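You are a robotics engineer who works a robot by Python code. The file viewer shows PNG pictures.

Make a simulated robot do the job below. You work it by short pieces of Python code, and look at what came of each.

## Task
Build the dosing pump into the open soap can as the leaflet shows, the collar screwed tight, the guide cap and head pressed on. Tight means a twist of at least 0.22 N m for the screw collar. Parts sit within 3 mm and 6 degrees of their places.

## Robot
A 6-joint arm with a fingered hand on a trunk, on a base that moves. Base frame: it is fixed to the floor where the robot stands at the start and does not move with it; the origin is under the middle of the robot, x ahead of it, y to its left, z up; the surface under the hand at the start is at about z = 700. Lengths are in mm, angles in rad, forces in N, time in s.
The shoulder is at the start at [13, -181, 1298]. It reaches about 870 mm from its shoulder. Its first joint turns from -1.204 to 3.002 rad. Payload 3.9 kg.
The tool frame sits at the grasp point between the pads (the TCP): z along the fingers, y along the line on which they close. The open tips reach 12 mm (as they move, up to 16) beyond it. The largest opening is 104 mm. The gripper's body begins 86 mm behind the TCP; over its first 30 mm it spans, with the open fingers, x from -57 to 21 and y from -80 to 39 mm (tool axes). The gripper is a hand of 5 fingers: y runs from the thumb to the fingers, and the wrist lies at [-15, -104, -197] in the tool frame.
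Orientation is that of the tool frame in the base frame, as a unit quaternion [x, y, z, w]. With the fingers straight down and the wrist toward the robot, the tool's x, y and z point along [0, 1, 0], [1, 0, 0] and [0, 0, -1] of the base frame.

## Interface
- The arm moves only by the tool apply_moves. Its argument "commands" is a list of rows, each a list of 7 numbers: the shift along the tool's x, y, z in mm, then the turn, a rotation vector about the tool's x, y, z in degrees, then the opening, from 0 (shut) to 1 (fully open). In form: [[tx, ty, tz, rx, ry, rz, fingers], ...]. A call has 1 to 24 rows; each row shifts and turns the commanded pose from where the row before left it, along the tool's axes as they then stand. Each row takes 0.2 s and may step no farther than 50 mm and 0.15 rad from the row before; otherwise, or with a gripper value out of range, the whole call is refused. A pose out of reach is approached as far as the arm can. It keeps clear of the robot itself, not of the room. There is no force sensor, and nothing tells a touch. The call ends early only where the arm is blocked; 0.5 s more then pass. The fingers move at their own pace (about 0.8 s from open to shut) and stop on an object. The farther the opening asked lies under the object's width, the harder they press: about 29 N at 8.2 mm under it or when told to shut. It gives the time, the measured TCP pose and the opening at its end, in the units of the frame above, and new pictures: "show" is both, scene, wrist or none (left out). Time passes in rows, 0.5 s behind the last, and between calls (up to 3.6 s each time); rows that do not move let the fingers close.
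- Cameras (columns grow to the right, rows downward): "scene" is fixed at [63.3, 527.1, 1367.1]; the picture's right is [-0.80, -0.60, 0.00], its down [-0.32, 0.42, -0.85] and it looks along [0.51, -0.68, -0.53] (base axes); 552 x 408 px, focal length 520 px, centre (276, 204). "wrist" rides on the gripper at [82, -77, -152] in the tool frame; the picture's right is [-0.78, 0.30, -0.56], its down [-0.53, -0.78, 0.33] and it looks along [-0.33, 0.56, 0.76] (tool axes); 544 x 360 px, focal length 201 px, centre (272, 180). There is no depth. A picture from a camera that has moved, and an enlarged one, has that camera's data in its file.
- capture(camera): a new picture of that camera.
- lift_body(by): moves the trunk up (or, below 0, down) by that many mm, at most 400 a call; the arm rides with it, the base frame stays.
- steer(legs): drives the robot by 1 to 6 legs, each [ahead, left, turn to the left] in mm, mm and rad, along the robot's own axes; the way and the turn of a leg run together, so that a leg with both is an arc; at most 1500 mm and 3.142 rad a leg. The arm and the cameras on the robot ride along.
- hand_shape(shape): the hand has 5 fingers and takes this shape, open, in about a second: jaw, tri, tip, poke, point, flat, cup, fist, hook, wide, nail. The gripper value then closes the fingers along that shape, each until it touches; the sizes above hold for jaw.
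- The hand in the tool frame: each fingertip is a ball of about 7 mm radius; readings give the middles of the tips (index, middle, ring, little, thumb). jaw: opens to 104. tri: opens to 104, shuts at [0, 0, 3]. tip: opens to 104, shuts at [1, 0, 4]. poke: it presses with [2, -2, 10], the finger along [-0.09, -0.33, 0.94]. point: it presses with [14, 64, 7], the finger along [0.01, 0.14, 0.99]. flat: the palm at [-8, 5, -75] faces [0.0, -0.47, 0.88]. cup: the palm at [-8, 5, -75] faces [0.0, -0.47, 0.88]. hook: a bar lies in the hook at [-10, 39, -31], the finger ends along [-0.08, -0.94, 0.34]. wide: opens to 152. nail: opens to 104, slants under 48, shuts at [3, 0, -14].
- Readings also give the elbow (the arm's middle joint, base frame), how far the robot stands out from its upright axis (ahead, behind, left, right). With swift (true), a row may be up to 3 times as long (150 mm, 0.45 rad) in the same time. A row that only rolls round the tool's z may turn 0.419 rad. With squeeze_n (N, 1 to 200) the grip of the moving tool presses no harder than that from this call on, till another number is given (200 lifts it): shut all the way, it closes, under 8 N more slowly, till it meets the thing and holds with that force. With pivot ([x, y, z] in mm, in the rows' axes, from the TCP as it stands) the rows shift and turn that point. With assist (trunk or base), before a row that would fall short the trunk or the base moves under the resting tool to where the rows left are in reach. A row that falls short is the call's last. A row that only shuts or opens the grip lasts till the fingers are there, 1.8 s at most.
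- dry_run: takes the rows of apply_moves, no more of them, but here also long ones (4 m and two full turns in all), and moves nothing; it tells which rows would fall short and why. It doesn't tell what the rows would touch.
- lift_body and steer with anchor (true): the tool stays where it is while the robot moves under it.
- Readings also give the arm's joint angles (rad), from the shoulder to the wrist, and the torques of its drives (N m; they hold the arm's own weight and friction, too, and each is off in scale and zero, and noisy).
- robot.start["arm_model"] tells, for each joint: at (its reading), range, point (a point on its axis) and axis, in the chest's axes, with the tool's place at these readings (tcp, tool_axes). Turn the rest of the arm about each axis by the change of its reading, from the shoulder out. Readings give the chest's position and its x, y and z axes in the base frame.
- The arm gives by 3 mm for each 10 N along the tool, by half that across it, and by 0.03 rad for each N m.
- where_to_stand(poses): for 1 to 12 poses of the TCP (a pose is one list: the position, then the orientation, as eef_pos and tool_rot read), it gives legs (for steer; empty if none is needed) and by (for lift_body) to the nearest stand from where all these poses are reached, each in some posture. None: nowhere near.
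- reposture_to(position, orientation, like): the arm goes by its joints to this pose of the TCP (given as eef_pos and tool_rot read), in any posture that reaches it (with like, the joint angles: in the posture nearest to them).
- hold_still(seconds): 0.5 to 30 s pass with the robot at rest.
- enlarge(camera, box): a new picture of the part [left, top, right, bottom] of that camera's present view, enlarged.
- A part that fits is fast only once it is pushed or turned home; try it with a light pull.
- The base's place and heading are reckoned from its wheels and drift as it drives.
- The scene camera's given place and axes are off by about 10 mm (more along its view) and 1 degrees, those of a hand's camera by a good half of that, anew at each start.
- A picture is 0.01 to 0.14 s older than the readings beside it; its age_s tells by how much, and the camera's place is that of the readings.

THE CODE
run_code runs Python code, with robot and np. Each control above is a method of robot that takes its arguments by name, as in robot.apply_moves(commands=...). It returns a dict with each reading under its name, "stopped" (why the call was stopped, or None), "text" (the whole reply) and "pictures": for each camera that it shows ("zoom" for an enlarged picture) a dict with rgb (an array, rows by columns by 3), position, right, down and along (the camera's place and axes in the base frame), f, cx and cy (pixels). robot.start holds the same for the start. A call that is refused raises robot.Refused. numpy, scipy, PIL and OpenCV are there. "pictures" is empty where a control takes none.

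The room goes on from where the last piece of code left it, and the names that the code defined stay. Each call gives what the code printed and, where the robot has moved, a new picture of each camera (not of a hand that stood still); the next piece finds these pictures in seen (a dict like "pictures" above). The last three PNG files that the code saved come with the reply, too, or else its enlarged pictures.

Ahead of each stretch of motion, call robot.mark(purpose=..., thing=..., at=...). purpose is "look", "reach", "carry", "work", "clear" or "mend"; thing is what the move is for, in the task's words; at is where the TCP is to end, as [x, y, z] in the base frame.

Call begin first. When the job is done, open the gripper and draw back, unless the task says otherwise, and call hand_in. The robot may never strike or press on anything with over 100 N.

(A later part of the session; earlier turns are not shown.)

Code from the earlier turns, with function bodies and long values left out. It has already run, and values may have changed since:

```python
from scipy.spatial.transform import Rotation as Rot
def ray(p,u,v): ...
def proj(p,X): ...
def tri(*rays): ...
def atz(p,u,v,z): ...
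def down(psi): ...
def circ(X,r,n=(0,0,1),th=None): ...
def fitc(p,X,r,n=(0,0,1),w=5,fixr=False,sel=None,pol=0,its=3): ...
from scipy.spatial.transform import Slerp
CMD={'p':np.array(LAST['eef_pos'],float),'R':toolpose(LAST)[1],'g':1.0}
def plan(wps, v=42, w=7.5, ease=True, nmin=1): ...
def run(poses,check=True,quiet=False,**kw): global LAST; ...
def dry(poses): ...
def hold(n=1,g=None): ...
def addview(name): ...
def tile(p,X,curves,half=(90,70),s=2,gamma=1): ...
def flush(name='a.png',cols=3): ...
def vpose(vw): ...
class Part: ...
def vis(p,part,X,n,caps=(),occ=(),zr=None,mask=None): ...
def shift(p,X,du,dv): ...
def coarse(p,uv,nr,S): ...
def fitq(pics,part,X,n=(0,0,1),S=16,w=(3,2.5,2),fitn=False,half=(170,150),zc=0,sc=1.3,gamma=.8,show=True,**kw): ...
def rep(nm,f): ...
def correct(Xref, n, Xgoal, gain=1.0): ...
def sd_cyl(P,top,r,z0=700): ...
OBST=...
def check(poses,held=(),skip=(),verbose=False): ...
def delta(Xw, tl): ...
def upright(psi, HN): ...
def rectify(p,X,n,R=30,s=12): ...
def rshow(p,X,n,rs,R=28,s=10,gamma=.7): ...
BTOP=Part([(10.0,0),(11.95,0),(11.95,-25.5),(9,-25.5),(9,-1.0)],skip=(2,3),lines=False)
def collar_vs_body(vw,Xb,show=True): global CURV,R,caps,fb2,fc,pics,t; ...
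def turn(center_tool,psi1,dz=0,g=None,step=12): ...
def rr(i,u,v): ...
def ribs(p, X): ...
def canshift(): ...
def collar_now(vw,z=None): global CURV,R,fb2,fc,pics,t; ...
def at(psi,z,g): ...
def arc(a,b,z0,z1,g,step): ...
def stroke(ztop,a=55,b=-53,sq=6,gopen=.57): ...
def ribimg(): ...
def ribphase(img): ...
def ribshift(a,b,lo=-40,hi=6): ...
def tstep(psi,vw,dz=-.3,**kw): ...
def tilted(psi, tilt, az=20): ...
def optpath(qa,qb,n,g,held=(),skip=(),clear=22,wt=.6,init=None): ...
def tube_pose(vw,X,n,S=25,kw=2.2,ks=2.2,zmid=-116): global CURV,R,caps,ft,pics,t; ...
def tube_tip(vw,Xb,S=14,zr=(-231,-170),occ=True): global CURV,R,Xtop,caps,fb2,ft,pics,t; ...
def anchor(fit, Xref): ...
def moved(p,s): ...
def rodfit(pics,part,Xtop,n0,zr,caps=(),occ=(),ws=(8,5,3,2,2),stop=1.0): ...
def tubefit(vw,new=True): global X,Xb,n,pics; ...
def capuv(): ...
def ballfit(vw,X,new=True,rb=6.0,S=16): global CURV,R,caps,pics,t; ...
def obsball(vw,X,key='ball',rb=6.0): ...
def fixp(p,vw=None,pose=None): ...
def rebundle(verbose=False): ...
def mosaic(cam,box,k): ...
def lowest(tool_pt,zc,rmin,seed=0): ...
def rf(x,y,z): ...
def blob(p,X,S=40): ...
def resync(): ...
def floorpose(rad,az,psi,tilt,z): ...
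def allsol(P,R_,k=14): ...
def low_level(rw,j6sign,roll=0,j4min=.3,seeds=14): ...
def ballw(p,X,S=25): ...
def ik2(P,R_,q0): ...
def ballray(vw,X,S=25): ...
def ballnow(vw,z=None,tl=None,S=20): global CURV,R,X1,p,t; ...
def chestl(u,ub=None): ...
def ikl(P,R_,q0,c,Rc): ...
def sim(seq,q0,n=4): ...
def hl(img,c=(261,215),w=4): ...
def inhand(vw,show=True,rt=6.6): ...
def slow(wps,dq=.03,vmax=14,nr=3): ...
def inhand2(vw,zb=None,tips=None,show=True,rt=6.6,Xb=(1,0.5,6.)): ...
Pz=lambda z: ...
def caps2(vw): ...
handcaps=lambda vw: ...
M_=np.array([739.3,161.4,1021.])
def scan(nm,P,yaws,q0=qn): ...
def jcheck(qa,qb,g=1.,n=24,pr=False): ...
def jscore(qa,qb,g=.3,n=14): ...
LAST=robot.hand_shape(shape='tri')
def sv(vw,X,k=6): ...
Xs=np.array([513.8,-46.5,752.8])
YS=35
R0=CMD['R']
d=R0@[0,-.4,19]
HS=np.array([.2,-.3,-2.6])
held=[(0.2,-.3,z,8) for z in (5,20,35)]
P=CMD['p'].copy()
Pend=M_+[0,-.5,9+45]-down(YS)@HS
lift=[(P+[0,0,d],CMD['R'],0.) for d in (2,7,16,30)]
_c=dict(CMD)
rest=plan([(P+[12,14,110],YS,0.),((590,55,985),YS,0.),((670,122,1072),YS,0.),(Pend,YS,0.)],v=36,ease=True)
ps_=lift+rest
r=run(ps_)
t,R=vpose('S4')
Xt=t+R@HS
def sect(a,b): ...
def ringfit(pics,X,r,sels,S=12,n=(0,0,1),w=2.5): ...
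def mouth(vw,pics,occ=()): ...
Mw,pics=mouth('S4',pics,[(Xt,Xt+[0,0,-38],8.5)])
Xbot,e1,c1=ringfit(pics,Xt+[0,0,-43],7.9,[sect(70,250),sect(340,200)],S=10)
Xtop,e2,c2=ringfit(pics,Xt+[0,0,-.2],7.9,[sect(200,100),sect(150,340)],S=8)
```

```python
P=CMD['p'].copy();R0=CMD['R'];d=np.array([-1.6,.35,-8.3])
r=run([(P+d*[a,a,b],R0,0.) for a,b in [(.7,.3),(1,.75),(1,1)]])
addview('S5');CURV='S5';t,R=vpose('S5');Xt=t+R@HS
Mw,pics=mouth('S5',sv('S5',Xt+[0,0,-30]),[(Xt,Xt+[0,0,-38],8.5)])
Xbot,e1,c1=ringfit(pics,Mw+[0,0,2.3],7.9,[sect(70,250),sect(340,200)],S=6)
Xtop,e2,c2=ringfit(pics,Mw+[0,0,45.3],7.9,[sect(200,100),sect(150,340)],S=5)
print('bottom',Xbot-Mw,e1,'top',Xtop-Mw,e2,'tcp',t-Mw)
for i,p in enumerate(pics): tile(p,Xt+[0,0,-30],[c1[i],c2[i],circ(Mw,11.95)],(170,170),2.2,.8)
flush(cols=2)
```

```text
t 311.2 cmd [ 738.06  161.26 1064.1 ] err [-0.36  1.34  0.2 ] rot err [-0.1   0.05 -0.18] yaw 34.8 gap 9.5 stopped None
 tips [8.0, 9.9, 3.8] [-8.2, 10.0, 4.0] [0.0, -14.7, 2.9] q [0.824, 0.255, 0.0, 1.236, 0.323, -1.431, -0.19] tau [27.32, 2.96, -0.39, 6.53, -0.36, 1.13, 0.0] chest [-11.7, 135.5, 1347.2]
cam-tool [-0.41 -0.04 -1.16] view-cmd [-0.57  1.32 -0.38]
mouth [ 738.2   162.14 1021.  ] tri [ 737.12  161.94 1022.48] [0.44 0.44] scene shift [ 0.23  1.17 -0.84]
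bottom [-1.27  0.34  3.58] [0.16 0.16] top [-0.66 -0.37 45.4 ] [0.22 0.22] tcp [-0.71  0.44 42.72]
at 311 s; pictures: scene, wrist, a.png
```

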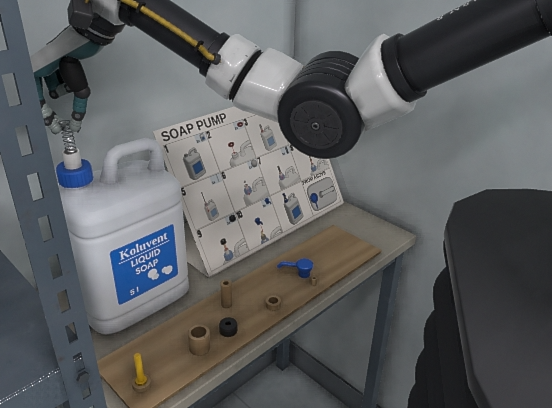

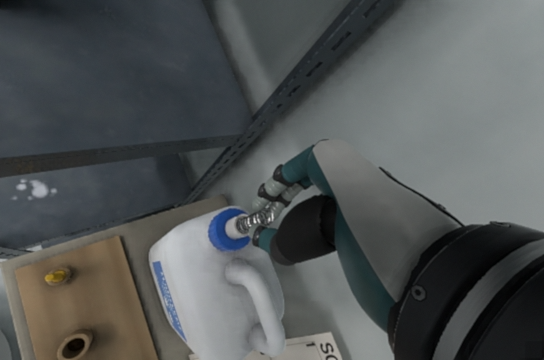

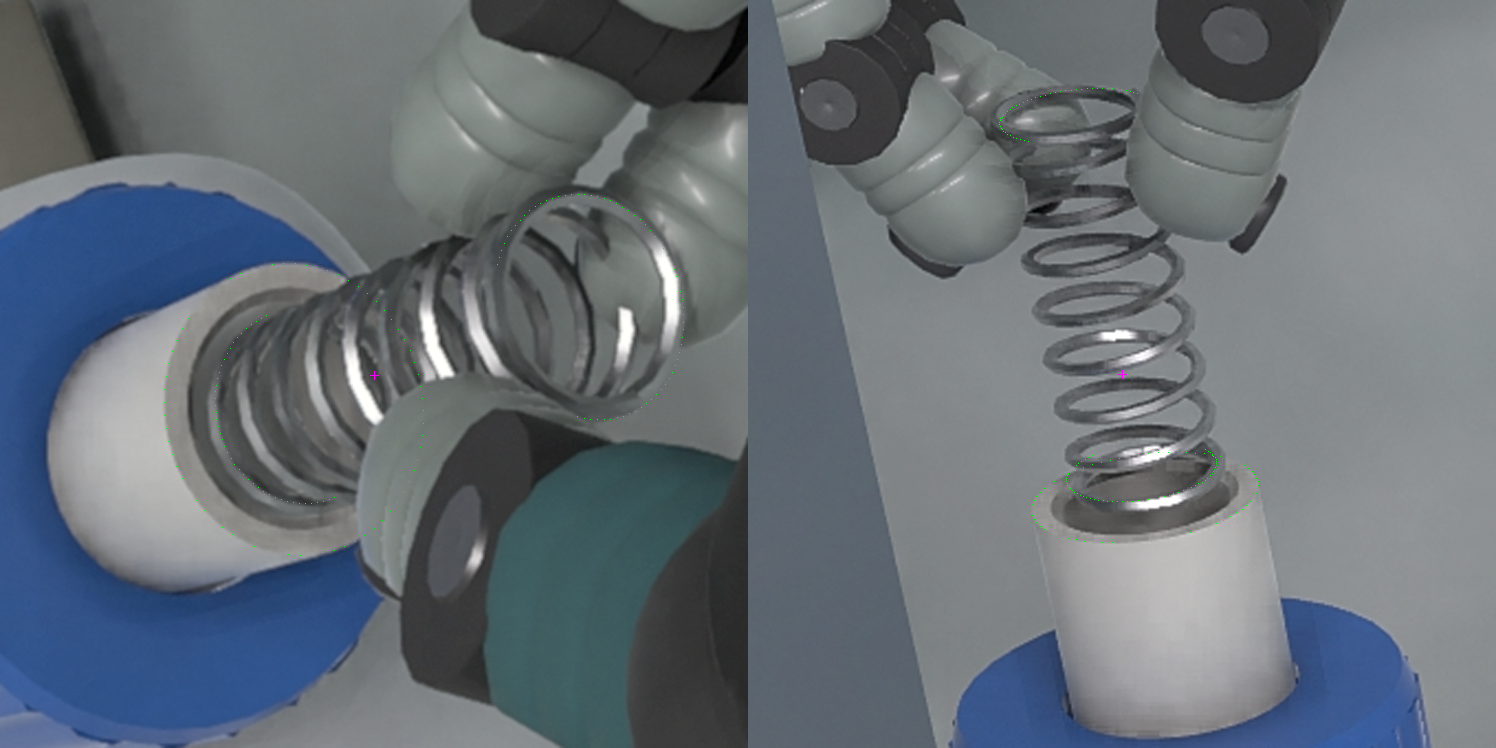

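```python
P=CMD['p'].copy();R0=CMD['R']
robot.mark(purpose='carry',thing='spring',at=[float(P[0]+.8),float(P[1]-.2),float(P[2]-28)])
r=run([(P+[.8*a,-.2*a,-z],R0,0.) for a,z in [(1,1),(1,4),(1,8),(1,13),(1,19),(1,24),(1,28)]])
addview('S6');CURV='S6';t,R=vpose('S6')
pics=sv('S6',Mw+[0,0,5])
for p in pics: tile(p,Mw+[0,0,5],[],(170,170),2,.8)
flush(cols=2);print(t-Mw)
```

```text
t 313.0 cmd [ 738.86  161.06 1036.1 ] err [-0.26  0.04 -0.6 ] rot err [-0.1   0.05 -0.18] yaw 34.8 gap 10.2 stopped None
 tips [8.0, 9.9, 3.8] [-8.2, 10.0, 4.0] [0.2, -14.7, 2.2] q [0.794, 0.25, 0.0, 1.194, 0.323, -1.361, -0.204] tau [26.09, 2.03, -0.53, 7.04, -0.49, 1.1, 0.02] chest [-11.8, 135.5, 1347.2]
cam-tool [1.47 1.96 0.48] view-cmd [ 0.48  1.02 -0.36]
[ 1.13 -0.06 14.74]
at 313 s; pictures: scene, wrist, a.png
```

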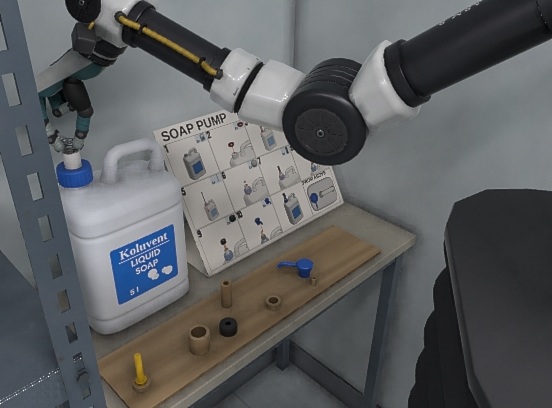

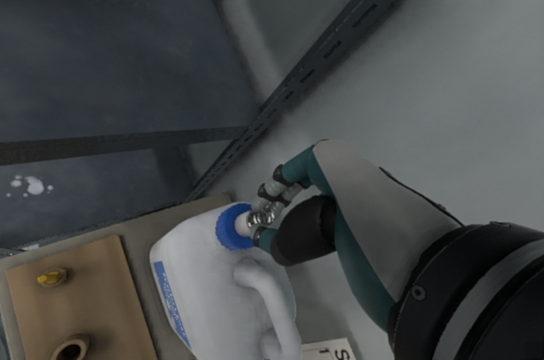

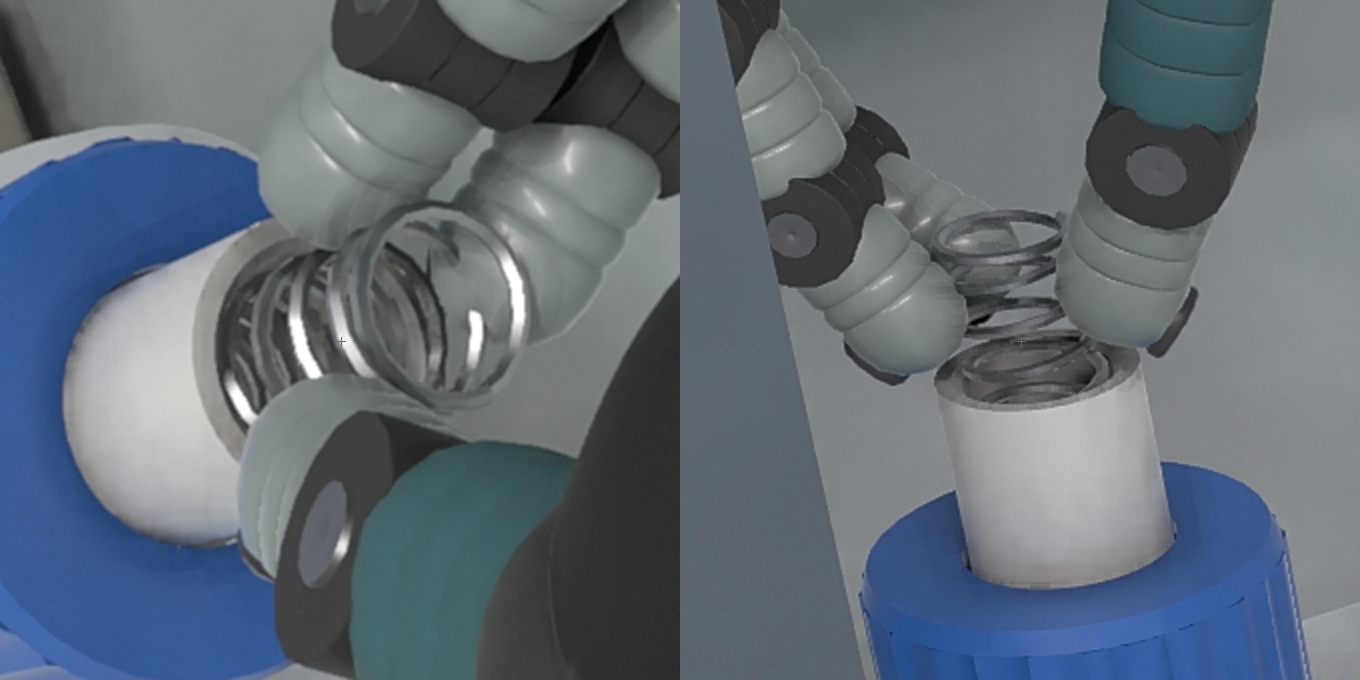

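```python
robot.mark(purpose='clear',thing='spring',at=[float(x) for x in CMD['p']])
r=run(hold(1,.30))
addview('S7');CURV='S7';t,R=vpose('S7')
Mw,pics=mouth('S7',sv('S7',Mw))
for p in pics: tile(p,Mw,[circ(Mw+[0,0,-z],7.9) for z in (10,)],(120,120),2.8,.8)
flush(cols=2)
```

```text
t 314.5 cmd [ 738.86  161.06 1036.1 ] err [-0.26  0.04 -0.4 ] rot err [-0.1   0.05 -0.18] yaw 34.8 gap 31.7 stopped None
 tips [8.9, 22.8, 4.1] [-9.1, 23.5, 4.2] [0.4, -23.2, 3.3] q [0.794, 0.25, 0.0, 1.194, 0.323, -1.361, -0.204] tau [27.03, 2.65, -0.21, 7.04, -0.44, 0.97, 0.06] chest [-11.7, 135.4, 1347.2]
cam-tool [1.43 1.94 0.43] view-cmd [ 0.45  1.01 -0.19]
mouth [ 739.    161.46 1021.  ] tri [ 738.15  161.3  1021.96] [0.36 0.36] scene shift [ 0.25  0.88 -0.48]
at 315 s; pictures: scene, wrist, a.png
```

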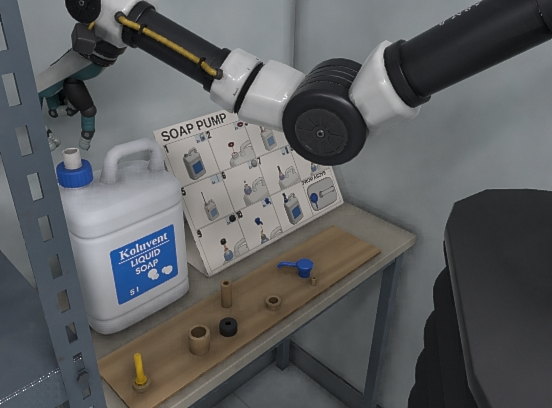

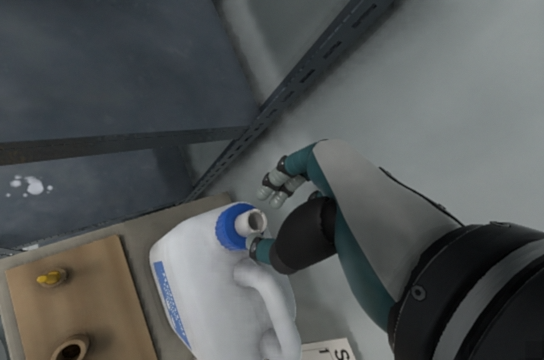

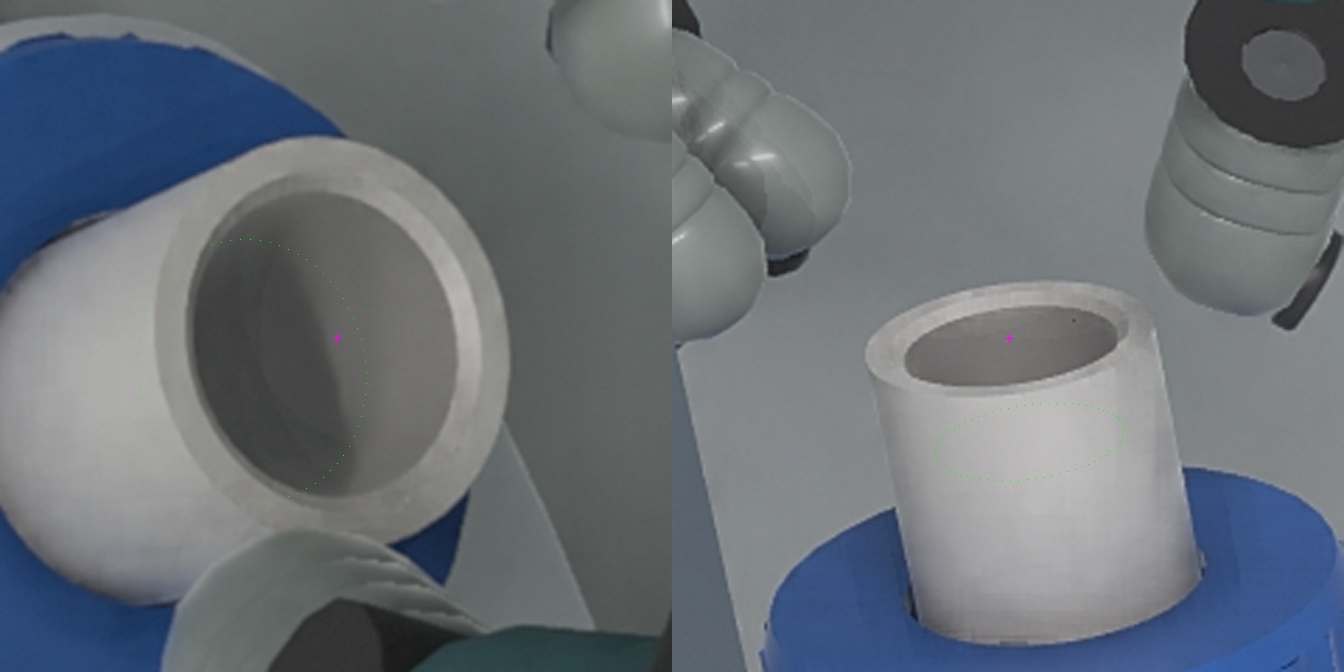

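```python
M_=np.array([738.7,161.4,1021.]);OBST.pop('spring',None)
OBST['springstand']=lambda P:sd_cyl(P,np.array([513.8,-46.4,719.]),14)
Xp=np.array([557.5,220.3,771.]);YP=48
Pp=Xp+[0,0,17]-down(YP)@[.3,.5,0]
ps_=plan([(CMD['p']+[-14,3,14],36,.3),((640,190,1010),42,.3),((572,214,900),47,.28),(Pp,YP,.28)],v=44,w=6);check(ps_,skip=('piston',));r=dry(ps_)
```

```text
10 rows; unreachable 0 margin [  0.41 104.53] max dq 0.18 {'can': (33, 3), 'neck': (19, 0)}
10 rows; dry: every row is in reach
fingertips at the last pose, as now bent (base frame): [[566.0, 243.0, 784.0], [579.0, 231.0, 784.0], [571.0, 198.0, 843.0], [579.0, 189.0, 850.0], [542.0, 202.0, 785.0]]
at 315 s; pictures: scene, wrist
```

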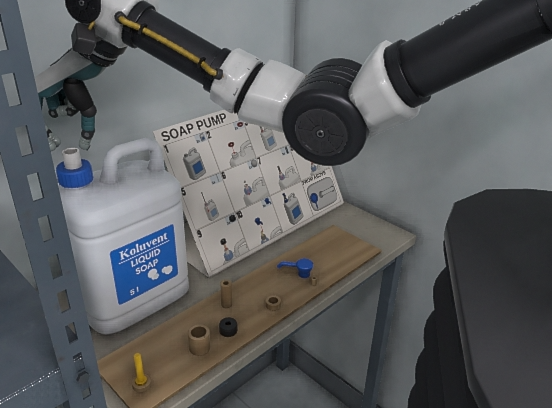

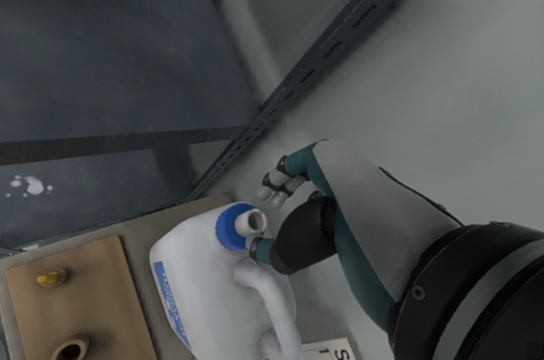

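```python
robot.mark(purpose='reach',thing='piston',at=[float(Pp[0]),float(Pp[1]),767.])
r=run(ps_)
addview('P1');CURV='P1';caps=handcaps('P1');t,R=vpose('P1');SSH=np.array([0,3.5,0])
PIS=Part([(0.1,0),(3.9,0),(4.75,-1),(4.75,-47),(8.5,-47),(8.5,-63),(0.1,-63)],skip=(0,5))
pics=sv('P1',Xp+[0,0,-25])
fp=fitq(pics,PIS,Xp,S=14,caps=caps,zr=(-48,1),zc=-25,half=(170,170),sc=2.1);rep('piston',fp);print(R.T@(fp['X']-t))
flush(cols=2)
```

```text
t 316.9 cmd [557.39 219.73 788.  ] err [-1.19 -2.03 -0.5 ] rot err [ 0.08  0.21 -0.31] yaw 47.7 gap 30.8 stopped None
 tips [8.8, 21.8, 4.0] [-8.9, 22.8, 4.4] [0.4, -23.2, 3.3] q [0.236, 0.012, 0.0, 1.335, 0.262, -0.969, -0.422] tau [16.91, 0.58, -0.17, 7.52, -0.45, 1.04, 0.01] chest [-14.1, 136.0, 1346.6]
cam-tool [0.08 1.45 0.79] view-cmd [-1.15 -1.3  -0.11]
piston [555.57 220.78 772.35] tilt [0. 0.] miss [0.8 0.8] res 0.48
[ 2.02  1.3  15.55]
at 317 s; pictures: scene, wrist, a.png
```

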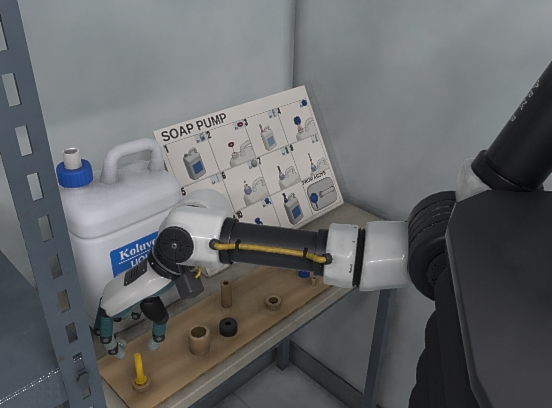

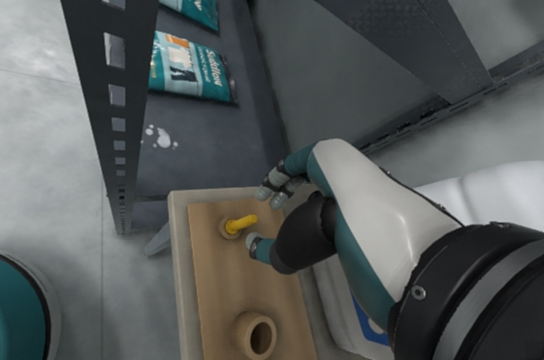

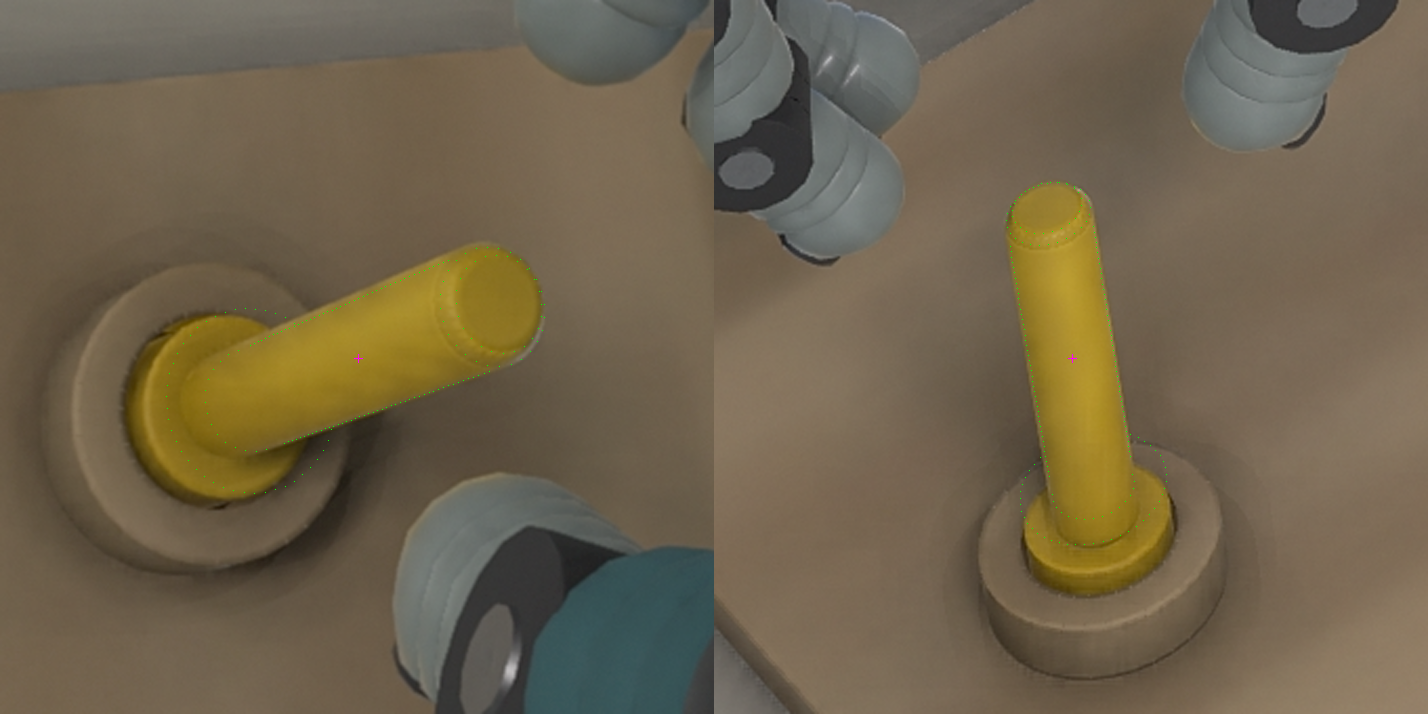

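```python
PIS=Part([(0.1,0),(3.9,0),(4.95,-1.1),(4.95,-52),(8.4,-52),(8.4,-64),(0.1,-64)],skip=(0,5))
fp=fitq(pics,PIS,fp['X'],S=6,caps=caps,zr=(-53,1),show=False);rep('piston',fp)
Xp=atz(pics[0],*fp['uv'][0],771.3);print('wrist only',Xp,R.T@(Xp-t));sh=anchor(fp,Xp);print(sh[1])
for p,s in zip(pics,sh):
    p=moved(p,s);tile(p,Xp+[0,0,-15],[vis(p,PIS,Xp,np.array([0,0,1.]),zr=(-53,1))[1]]+[circ(t+R@x,6.6,t+R@x-p['position']) for x in np.array(LAST['fingertips'])[[0,1,4]]],(170,170),2.1,.8)
flush(cols=2)
```

```text
piston [555.44 221.   772.52] tilt [0. 0.] miss [0.72 0.72] res 0.23
wrist only [555.38 220.81 771.3 ] [ 2.17  1.19 16.6 ]
[-1.18 -0.08 -0.94]
at 317 s; pictures: a.png
```

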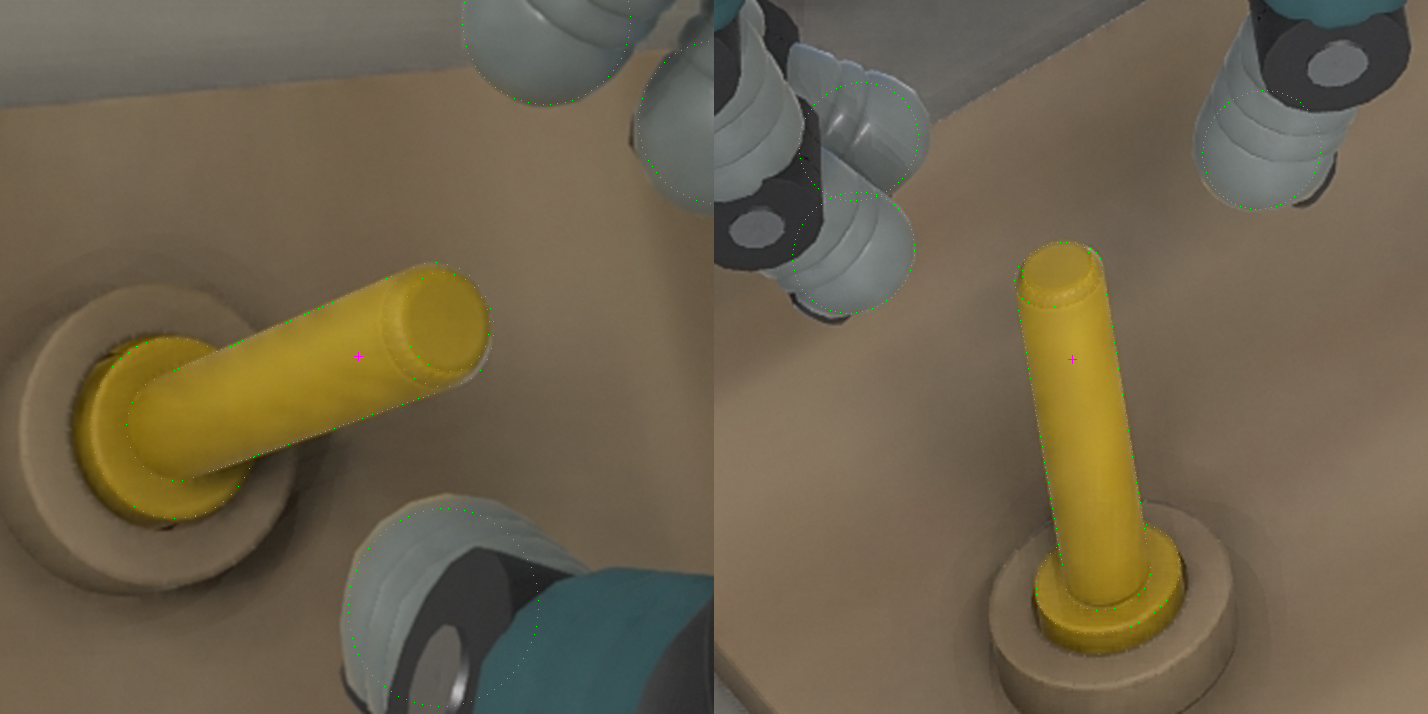

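```python
P=CMD['p'].copy();R0=CMD['R'];dl=R0@[1.9,.2,0];dz=np.array([0,0,-23.6])
r=run([(P+dl*a+dz*u,R0,g) for a,u,g in [(.8,.3,.24),(1,.7,.20),(1,1,.16),(1,1,0.)]],squeeze_n=6)
addview('P2');CURV='P2';caps=handcaps('P2');t,R=vpose('P2');SSH=np.array([-1.2,3.5,-.9])
pics=sv('P2',Xp+[0,0,-25])
fp=fitq(pics,PIS,Xp,S=8,caps=caps,zr=(-53,1),fitn=True,zc=-25,half=(170,170),sc=2.1);rep('piston',fp);print(R.T@(fp['X']-t))
flush(cols=2)
```

```text
t 319.0 cmd [556.11 221.15 764.4 ] err [-1.31 -1.75  0.6 ] rot err [ 0.04  0.11 -0.31] yaw 47.7 gap 3.4 stopped None
 tips [8.6, 4.1, 3.9] [-8.5, 7.6, 3.6] [0.8, -9.6, 1.8] q [0.251, 0.007, 0.0, 1.237, 0.272, -0.89, -0.447] tau [16.99, 0.41, 0.0, 7.35, -0.42, 0.96, 0.06] chest [-14.2, 136.1, 1346.6]
cam-tool [0.51 0.77 0.13] view-cmd [-1.05 -1.36  0.67]
piston [556.42 220.61 770.65] tilt [0.43 0.82] miss [0.46 0.46] res 0.33
[-0.43  1.52 -5.58]
at 319 s; pictures: scene, wrist, a.png
```

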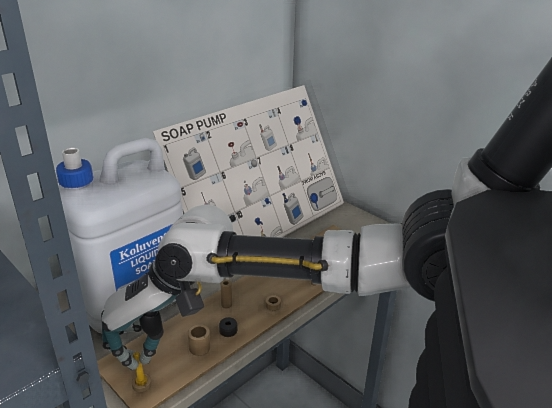

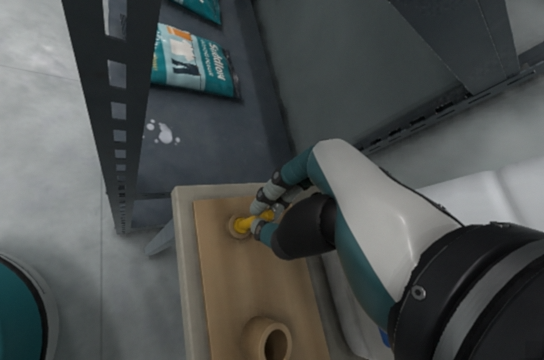

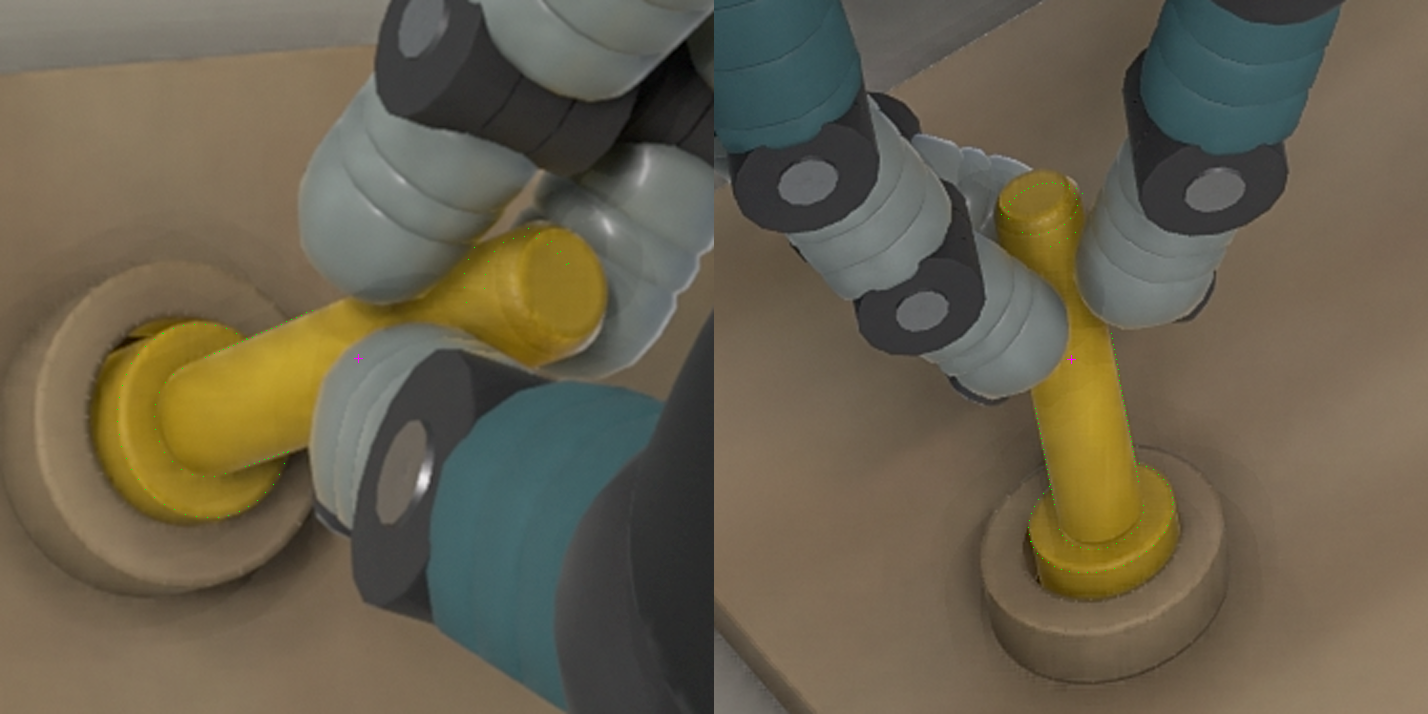

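```python
P=CMD['p'].copy();R0=CMD['R']
robot.mark(purpose='carry',thing='piston',at=[738.,161.,1088.])
r=run([(P+[0,0,d],R0,0.) for d in (1.5,5,12,24,36)],squeeze_n=5)
addview('P3');CURV='P3';caps=handcaps('P3');t,R=vpose('P3');HP=np.array([-.4,1.5,-6.3]);Xp=t+R@HP
pics=sv('P3',Xp+[0,0,-30])
fp=fitq(pics,PIS,Xp,S=10,caps=caps,fitn=True,zc=-30,half=(170,170),sc=2.1);rep('piston',fp);print(R.T@(fp['X']-t))
flush(cols=2)
```

```text
t 320.6 cmd [556.11 221.15 800.4 ] err [ 0.99 -0.95 -0.8 ] rot err [ 0.04  0.11 -0.31] yaw 47.7 gap 2.6 stopped None
 tips [8.1, 4.3, 3.7] [-8.5, 7.6, 3.6] [-0.5, -9.7, 3.1] q [0.234, 0.007, 0.0, 1.372, 0.248, -1.004, -0.41] tau [17.7, 0.63, -0.21, 6.89, -0.42, 0.76, 0.05] chest [-14.2, 136.0, 1346.6]
cam-tool [-1.    0.54  0.13] view-cmd [ 0.49 -0.68 -0.74]
piston [558.81 220.88 806.05] tilt [1.74 0.42] miss [0.36 0.36] res 0.26
[-1.34  1.78 -6.39]
at 321 s; pictures: scene, wrist, a.png
```

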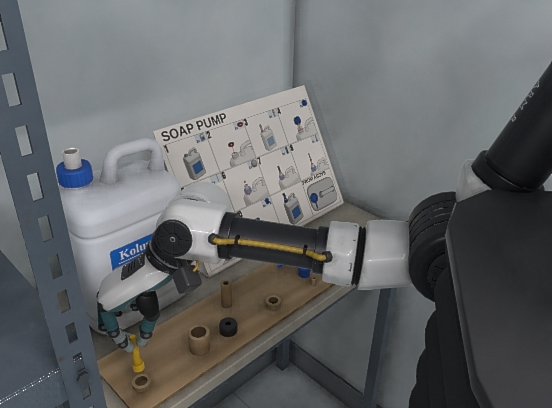

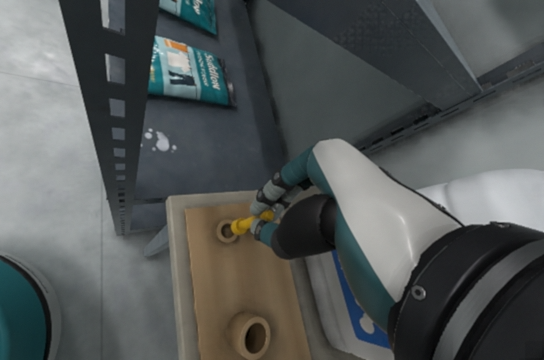

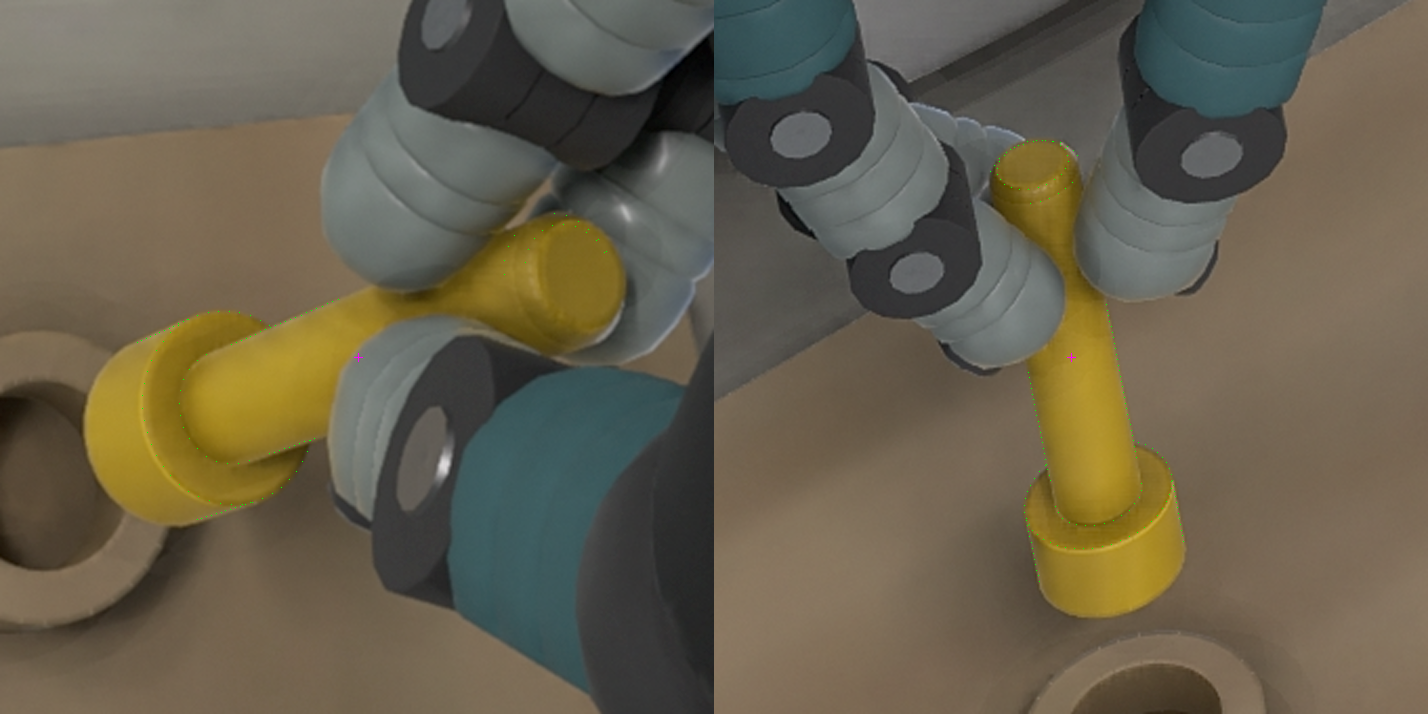

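```python
HP=R.T@(fp['X']-t);HN=R.T@fp['n'];held=[tuple(np.r_[HP-HN*z,rr]) for z,rr in ((20,5),(40,5),(57,10))]
Rn=upright(42,HN);Pend=M_+[0,-.5,10+64]-Rn@HP
ps_=plan([((568,214,920),None,0.),((622,196,1045),None,0.),((690,174,1091),Rn,0.),(Pend,Rn,0.)],v=36);check(ps_,held=held,skip=('piston',));r=dry(ps_)
assert 'every row' in r['text']
r=run(ps_)
def piston_now(vw):
    global t,R,CURV,caps,pics,Mw,fp,Xbot
    addview(vw);CURV=vw;caps=handcaps(vw);t,R=vpose(vw);Xp=t+R@HP;n0=R@HN
    Mw,pics=mouth(vw,sv(vw,Xp+[0,0,-45]),[(Xp,Xp-n0*52,5.5),(Xp-n0*55,Xp-n0*60,9.5)])
    fp=fitq(pics,PIS,Xp,n0,S=10,caps=caps,fitn=True,zc=-40,half=(170,175),sc=2.1,occ=[(BTOP,Mw,np.array([0,0,1.]))]);rep('piston',fp)
    Xbot=fp['X']-fp['n']*64;print('bottom-mouth',Xbot-Mw,'top in hand',R.T@(fp['X']-t));flush(cols=2)
SSH=np.array([0,5.,-.6]);piston_now('P4')
```

```text
13 rows; unreachable 0 margin [ 0.38 96.83] max dq 0.13 {'neck': (7, 12)}
13 rows; dry: every row is in reach
fingertips at the last pose, as now bent (base frame): [[735.0, 170.0, 1084.0], [748.0, 159.0, 1085.0], [747.0, 138.0, 1150.0], [754.0, 128.0, 1157.0], [729.0, 154.0, 1085.0]]
t 323.8 cmd [ 736.66  160.74 1088.55] err [-0.86  0.36  0.35] rot err [ 0.03 -0.06 -0.16] yaw 41.9 gap 2.3 stopped None
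 tips [8.1, 4.3, 3.7] [-8.7, 7.3, 2.9] [1.4, -9.0, 1.6] q [0.85, 0.284, 0.0, 1.274, 0.415, -1.485, -0.297] tau [26.17, 1.89, 0.18, 6.95, -0.48, 1.12, 0.09] chest [-11.9, 136.4, 1347.8]
cam-tool [0.44 0.92 0.73] view-cmd [-0.64  0.81  0.71]
mouth [ 738.45  162.15 1021.  ] tri [ 737.97  161.89 1021.44] [0.36 0.36] scene shift [ 0.32  0.74 -0.17]
piston [ 738.41  162.   1096.61] tilt [0.97 2.54] miss [0.02 0.02] res 0.24
bottom-mouth [-1.13 -2.99 11.69] top in hand [-1.37  2.26 -7.28]
at 324 s; pictures: scene, wrist, a.png
```

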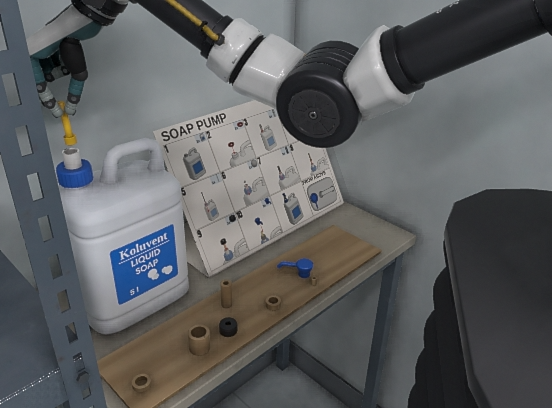

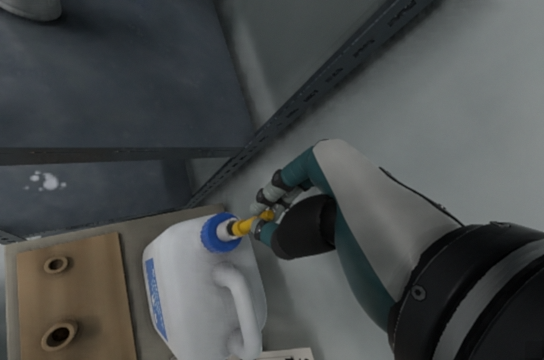

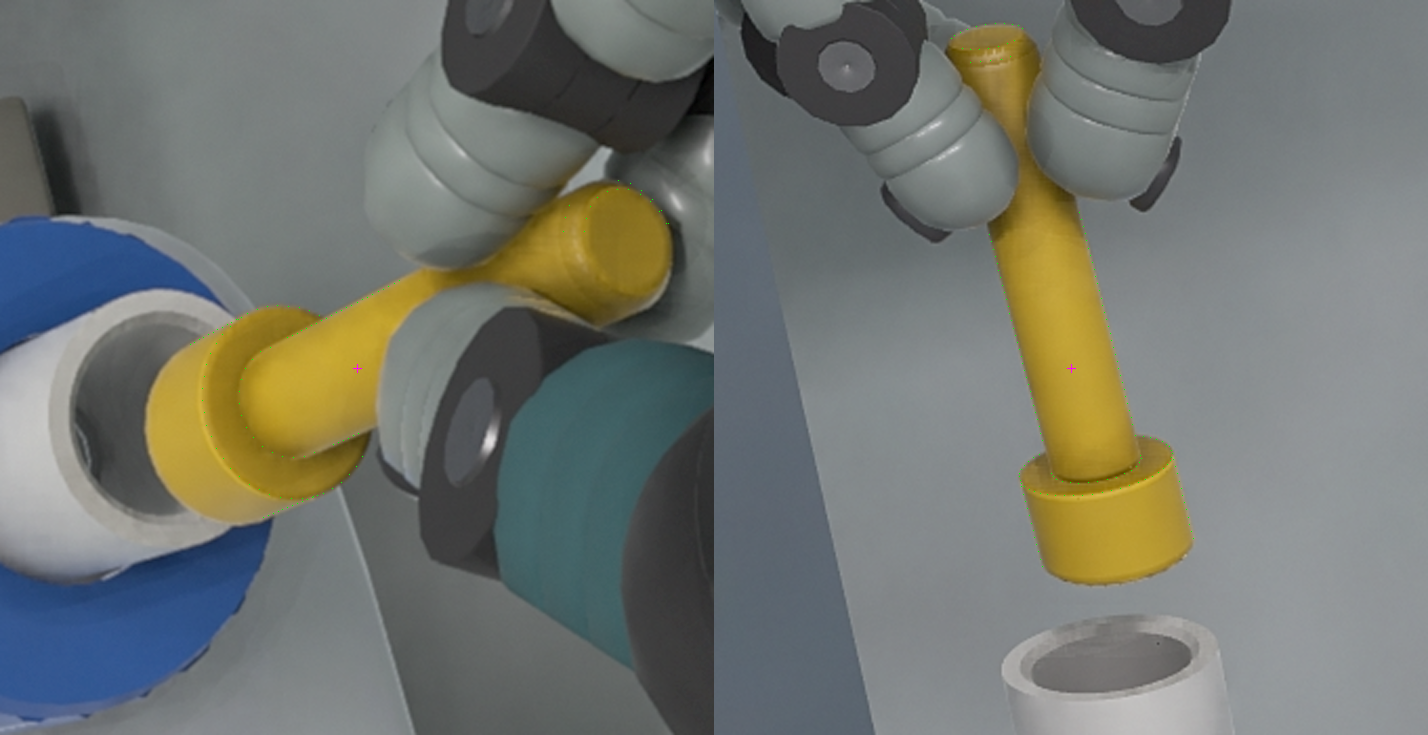

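```python
HP=R.T@(fp['X']-t);HN=R.T@fp['n']
Pn,Rn=correct(Xbot,fp['n'],Mw+[0,0,3.0])
P=CMD['p'].copy();Rm=Slerp([0,1],Rot.from_matrix([CMD['R'],Rn]))(.65).as_matrix()
r=run([(P+(Pn-P)*[.65,.65,.3],Rm,0.),(P+(Pn-P)*[1,1,.75],Rn,0.),(Pn,Rn,0.)])
piston_now('P5')
```

```text
t 325.5 cmd [ 736.83  161.23 1079.88] err [-0.73 -0.13 -0.68] rot err [ 0.31 -0.1  -0.17] yaw 41.8 gap 3.4 stopped None
 tips [8.9, 3.9, 3.5] [-8.7, 7.3, 2.9] [0.1, -9.7, 1.9] q [0.803, 0.309, 0.0, 1.306, 0.475, -1.433, -0.283] tau [25.51, 3.14, -0.01, 6.95, -0.32, 1.0, 0.09] chest [-11.9, 136.3, 1347.8]
cam-tool [-0.82  0.39 -0.18] view-cmd [-1.14  0.07 -0.77]
mouth [ 738.06  161.94 1021.  ] tri [ 737.67  161.82 1021.49] [0.15 0.15] scene shift [ 0.1   0.43 -0.26]
piston [ 737.45  161.28 1087.11] tilt [ 0.34 -0.99] miss [0.07 0.07] res 0.22
bottom-mouth [-0.99  0.45  2.12] top in hand [-1.09  1.88 -7.9 ]
at 325 s; pictures: scene, wrist, a.png
```

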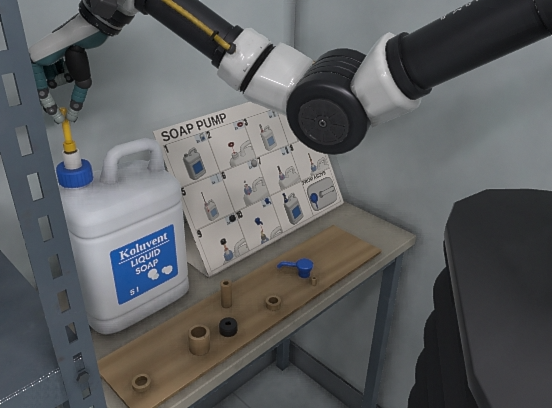

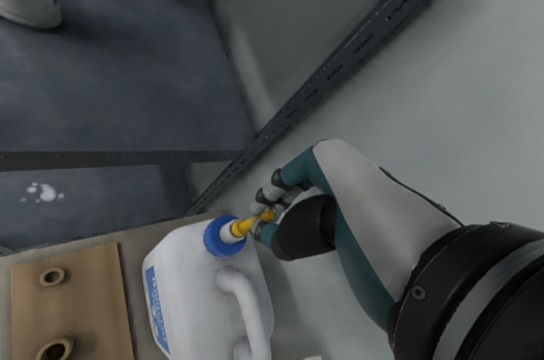

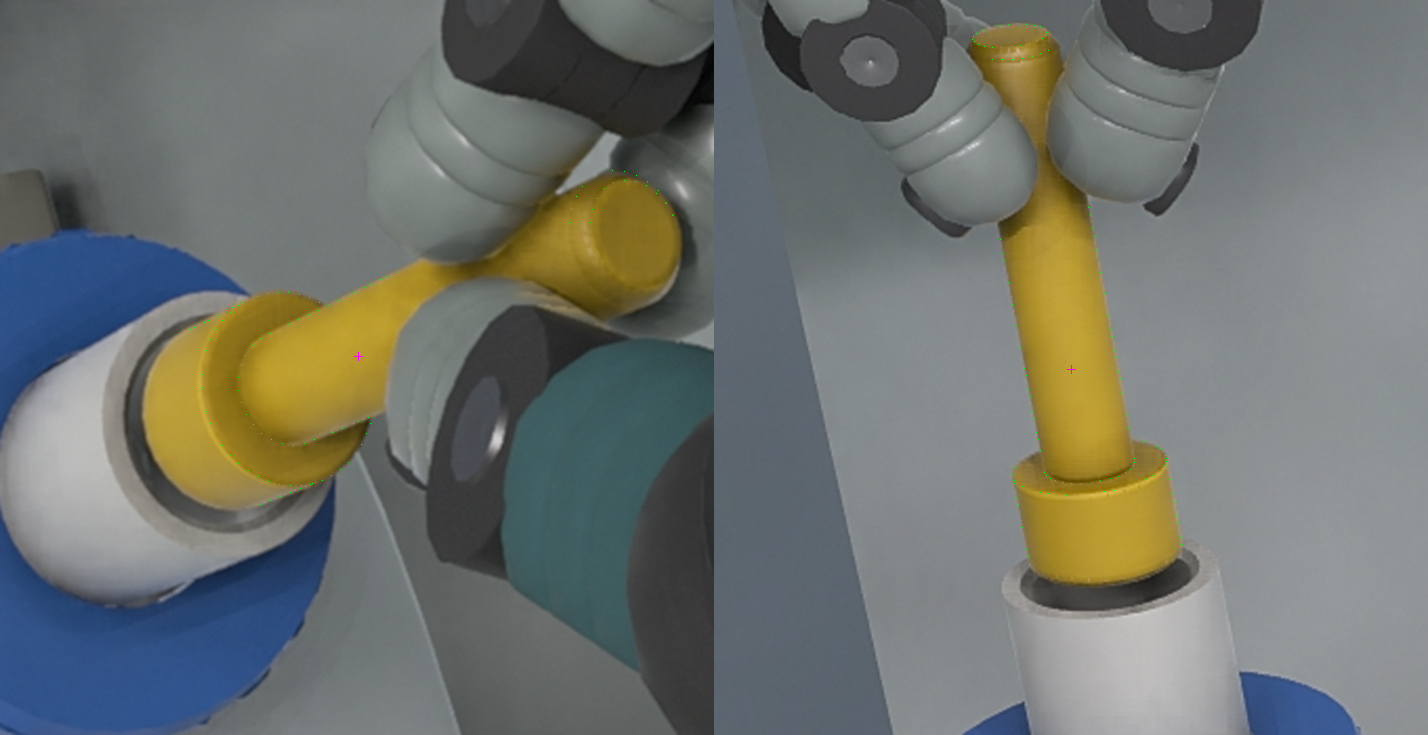

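```python
P=CMD['p'].copy();R0=CMD['R']
r=run([(P+[x,y,-z],R0,0.) for x,y,z in [(.9,-.3,.4),(.9,-.3,2.5),(.9,-.2,5.5),(.8,0,10),(.7,.3,16),(.7,.5,22),(.7,.5,26)]])
def stem_now(vw,Xp,zr=(-30,1)):
    global t,R,CURV,caps,pics,Mw,fp
    addview(vw);CURV=vw;caps=handcaps(vw);t,R=vpose(vw);Xp=t+R@HP if Xp is None else Xp
    Mw,pics=mouth(vw,sv(vw,Xp+[0,0,-28]),[(Xp,Xp-[0,0,50],5.5)])
    fp=fitq(pics,PIS,Xp,S=10,caps=caps,fitn=True,zr=zr,zc=-25,half=(170,175),sc=2.1,occ=[(BTOP,Mw,np.array([0,0,1.]))]);rep('piston',fp)
    print('top-mouth',fp['X']-Mw,'top in hand',R.T@(fp['X']-t));flush(cols=2)
stem_now('P6',None,(-42,1))
```

```text
t 327.2 cmd [ 737.53  161.73 1053.88] err [-0.63 -0.03  0.72] rot err [ 0.2  -0.05 -0.17] yaw 41.8 gap 2.2 stopped None
 tips [8.9, 3.9, 3.5] [-8.7, 7.3, 2.9] [-0.1, -9.6, 2.6] q [0.775, 0.302, 0.0, 1.272, 0.473, -1.375, -0.3] tau [25.82, 3.49, -0.2, 7.04, -0.37, 1.12, -0.01] chest [-11.9, 136.3, 1347.8]
cam-tool [ 0.55  0.96 -1.56] view-cmd [-0.36  0.46 -0.06]
mouth [ 738.81  161.73 1021.  ] tri [ 738.55  161.54 1021.06] [0.27 0.27] scene shift [0.3  0.45 0.1 ]
piston [ 738.33  162.22 1062.5 ] tilt [ 0.17 -0.14] miss [0.24 0.24] res 0.14
top-mouth [-0.48  0.49 41.5 ] top in hand [-0.65  1.49 -8.6 ]
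at 327 s; pictures: scene, wrist, a.png
```

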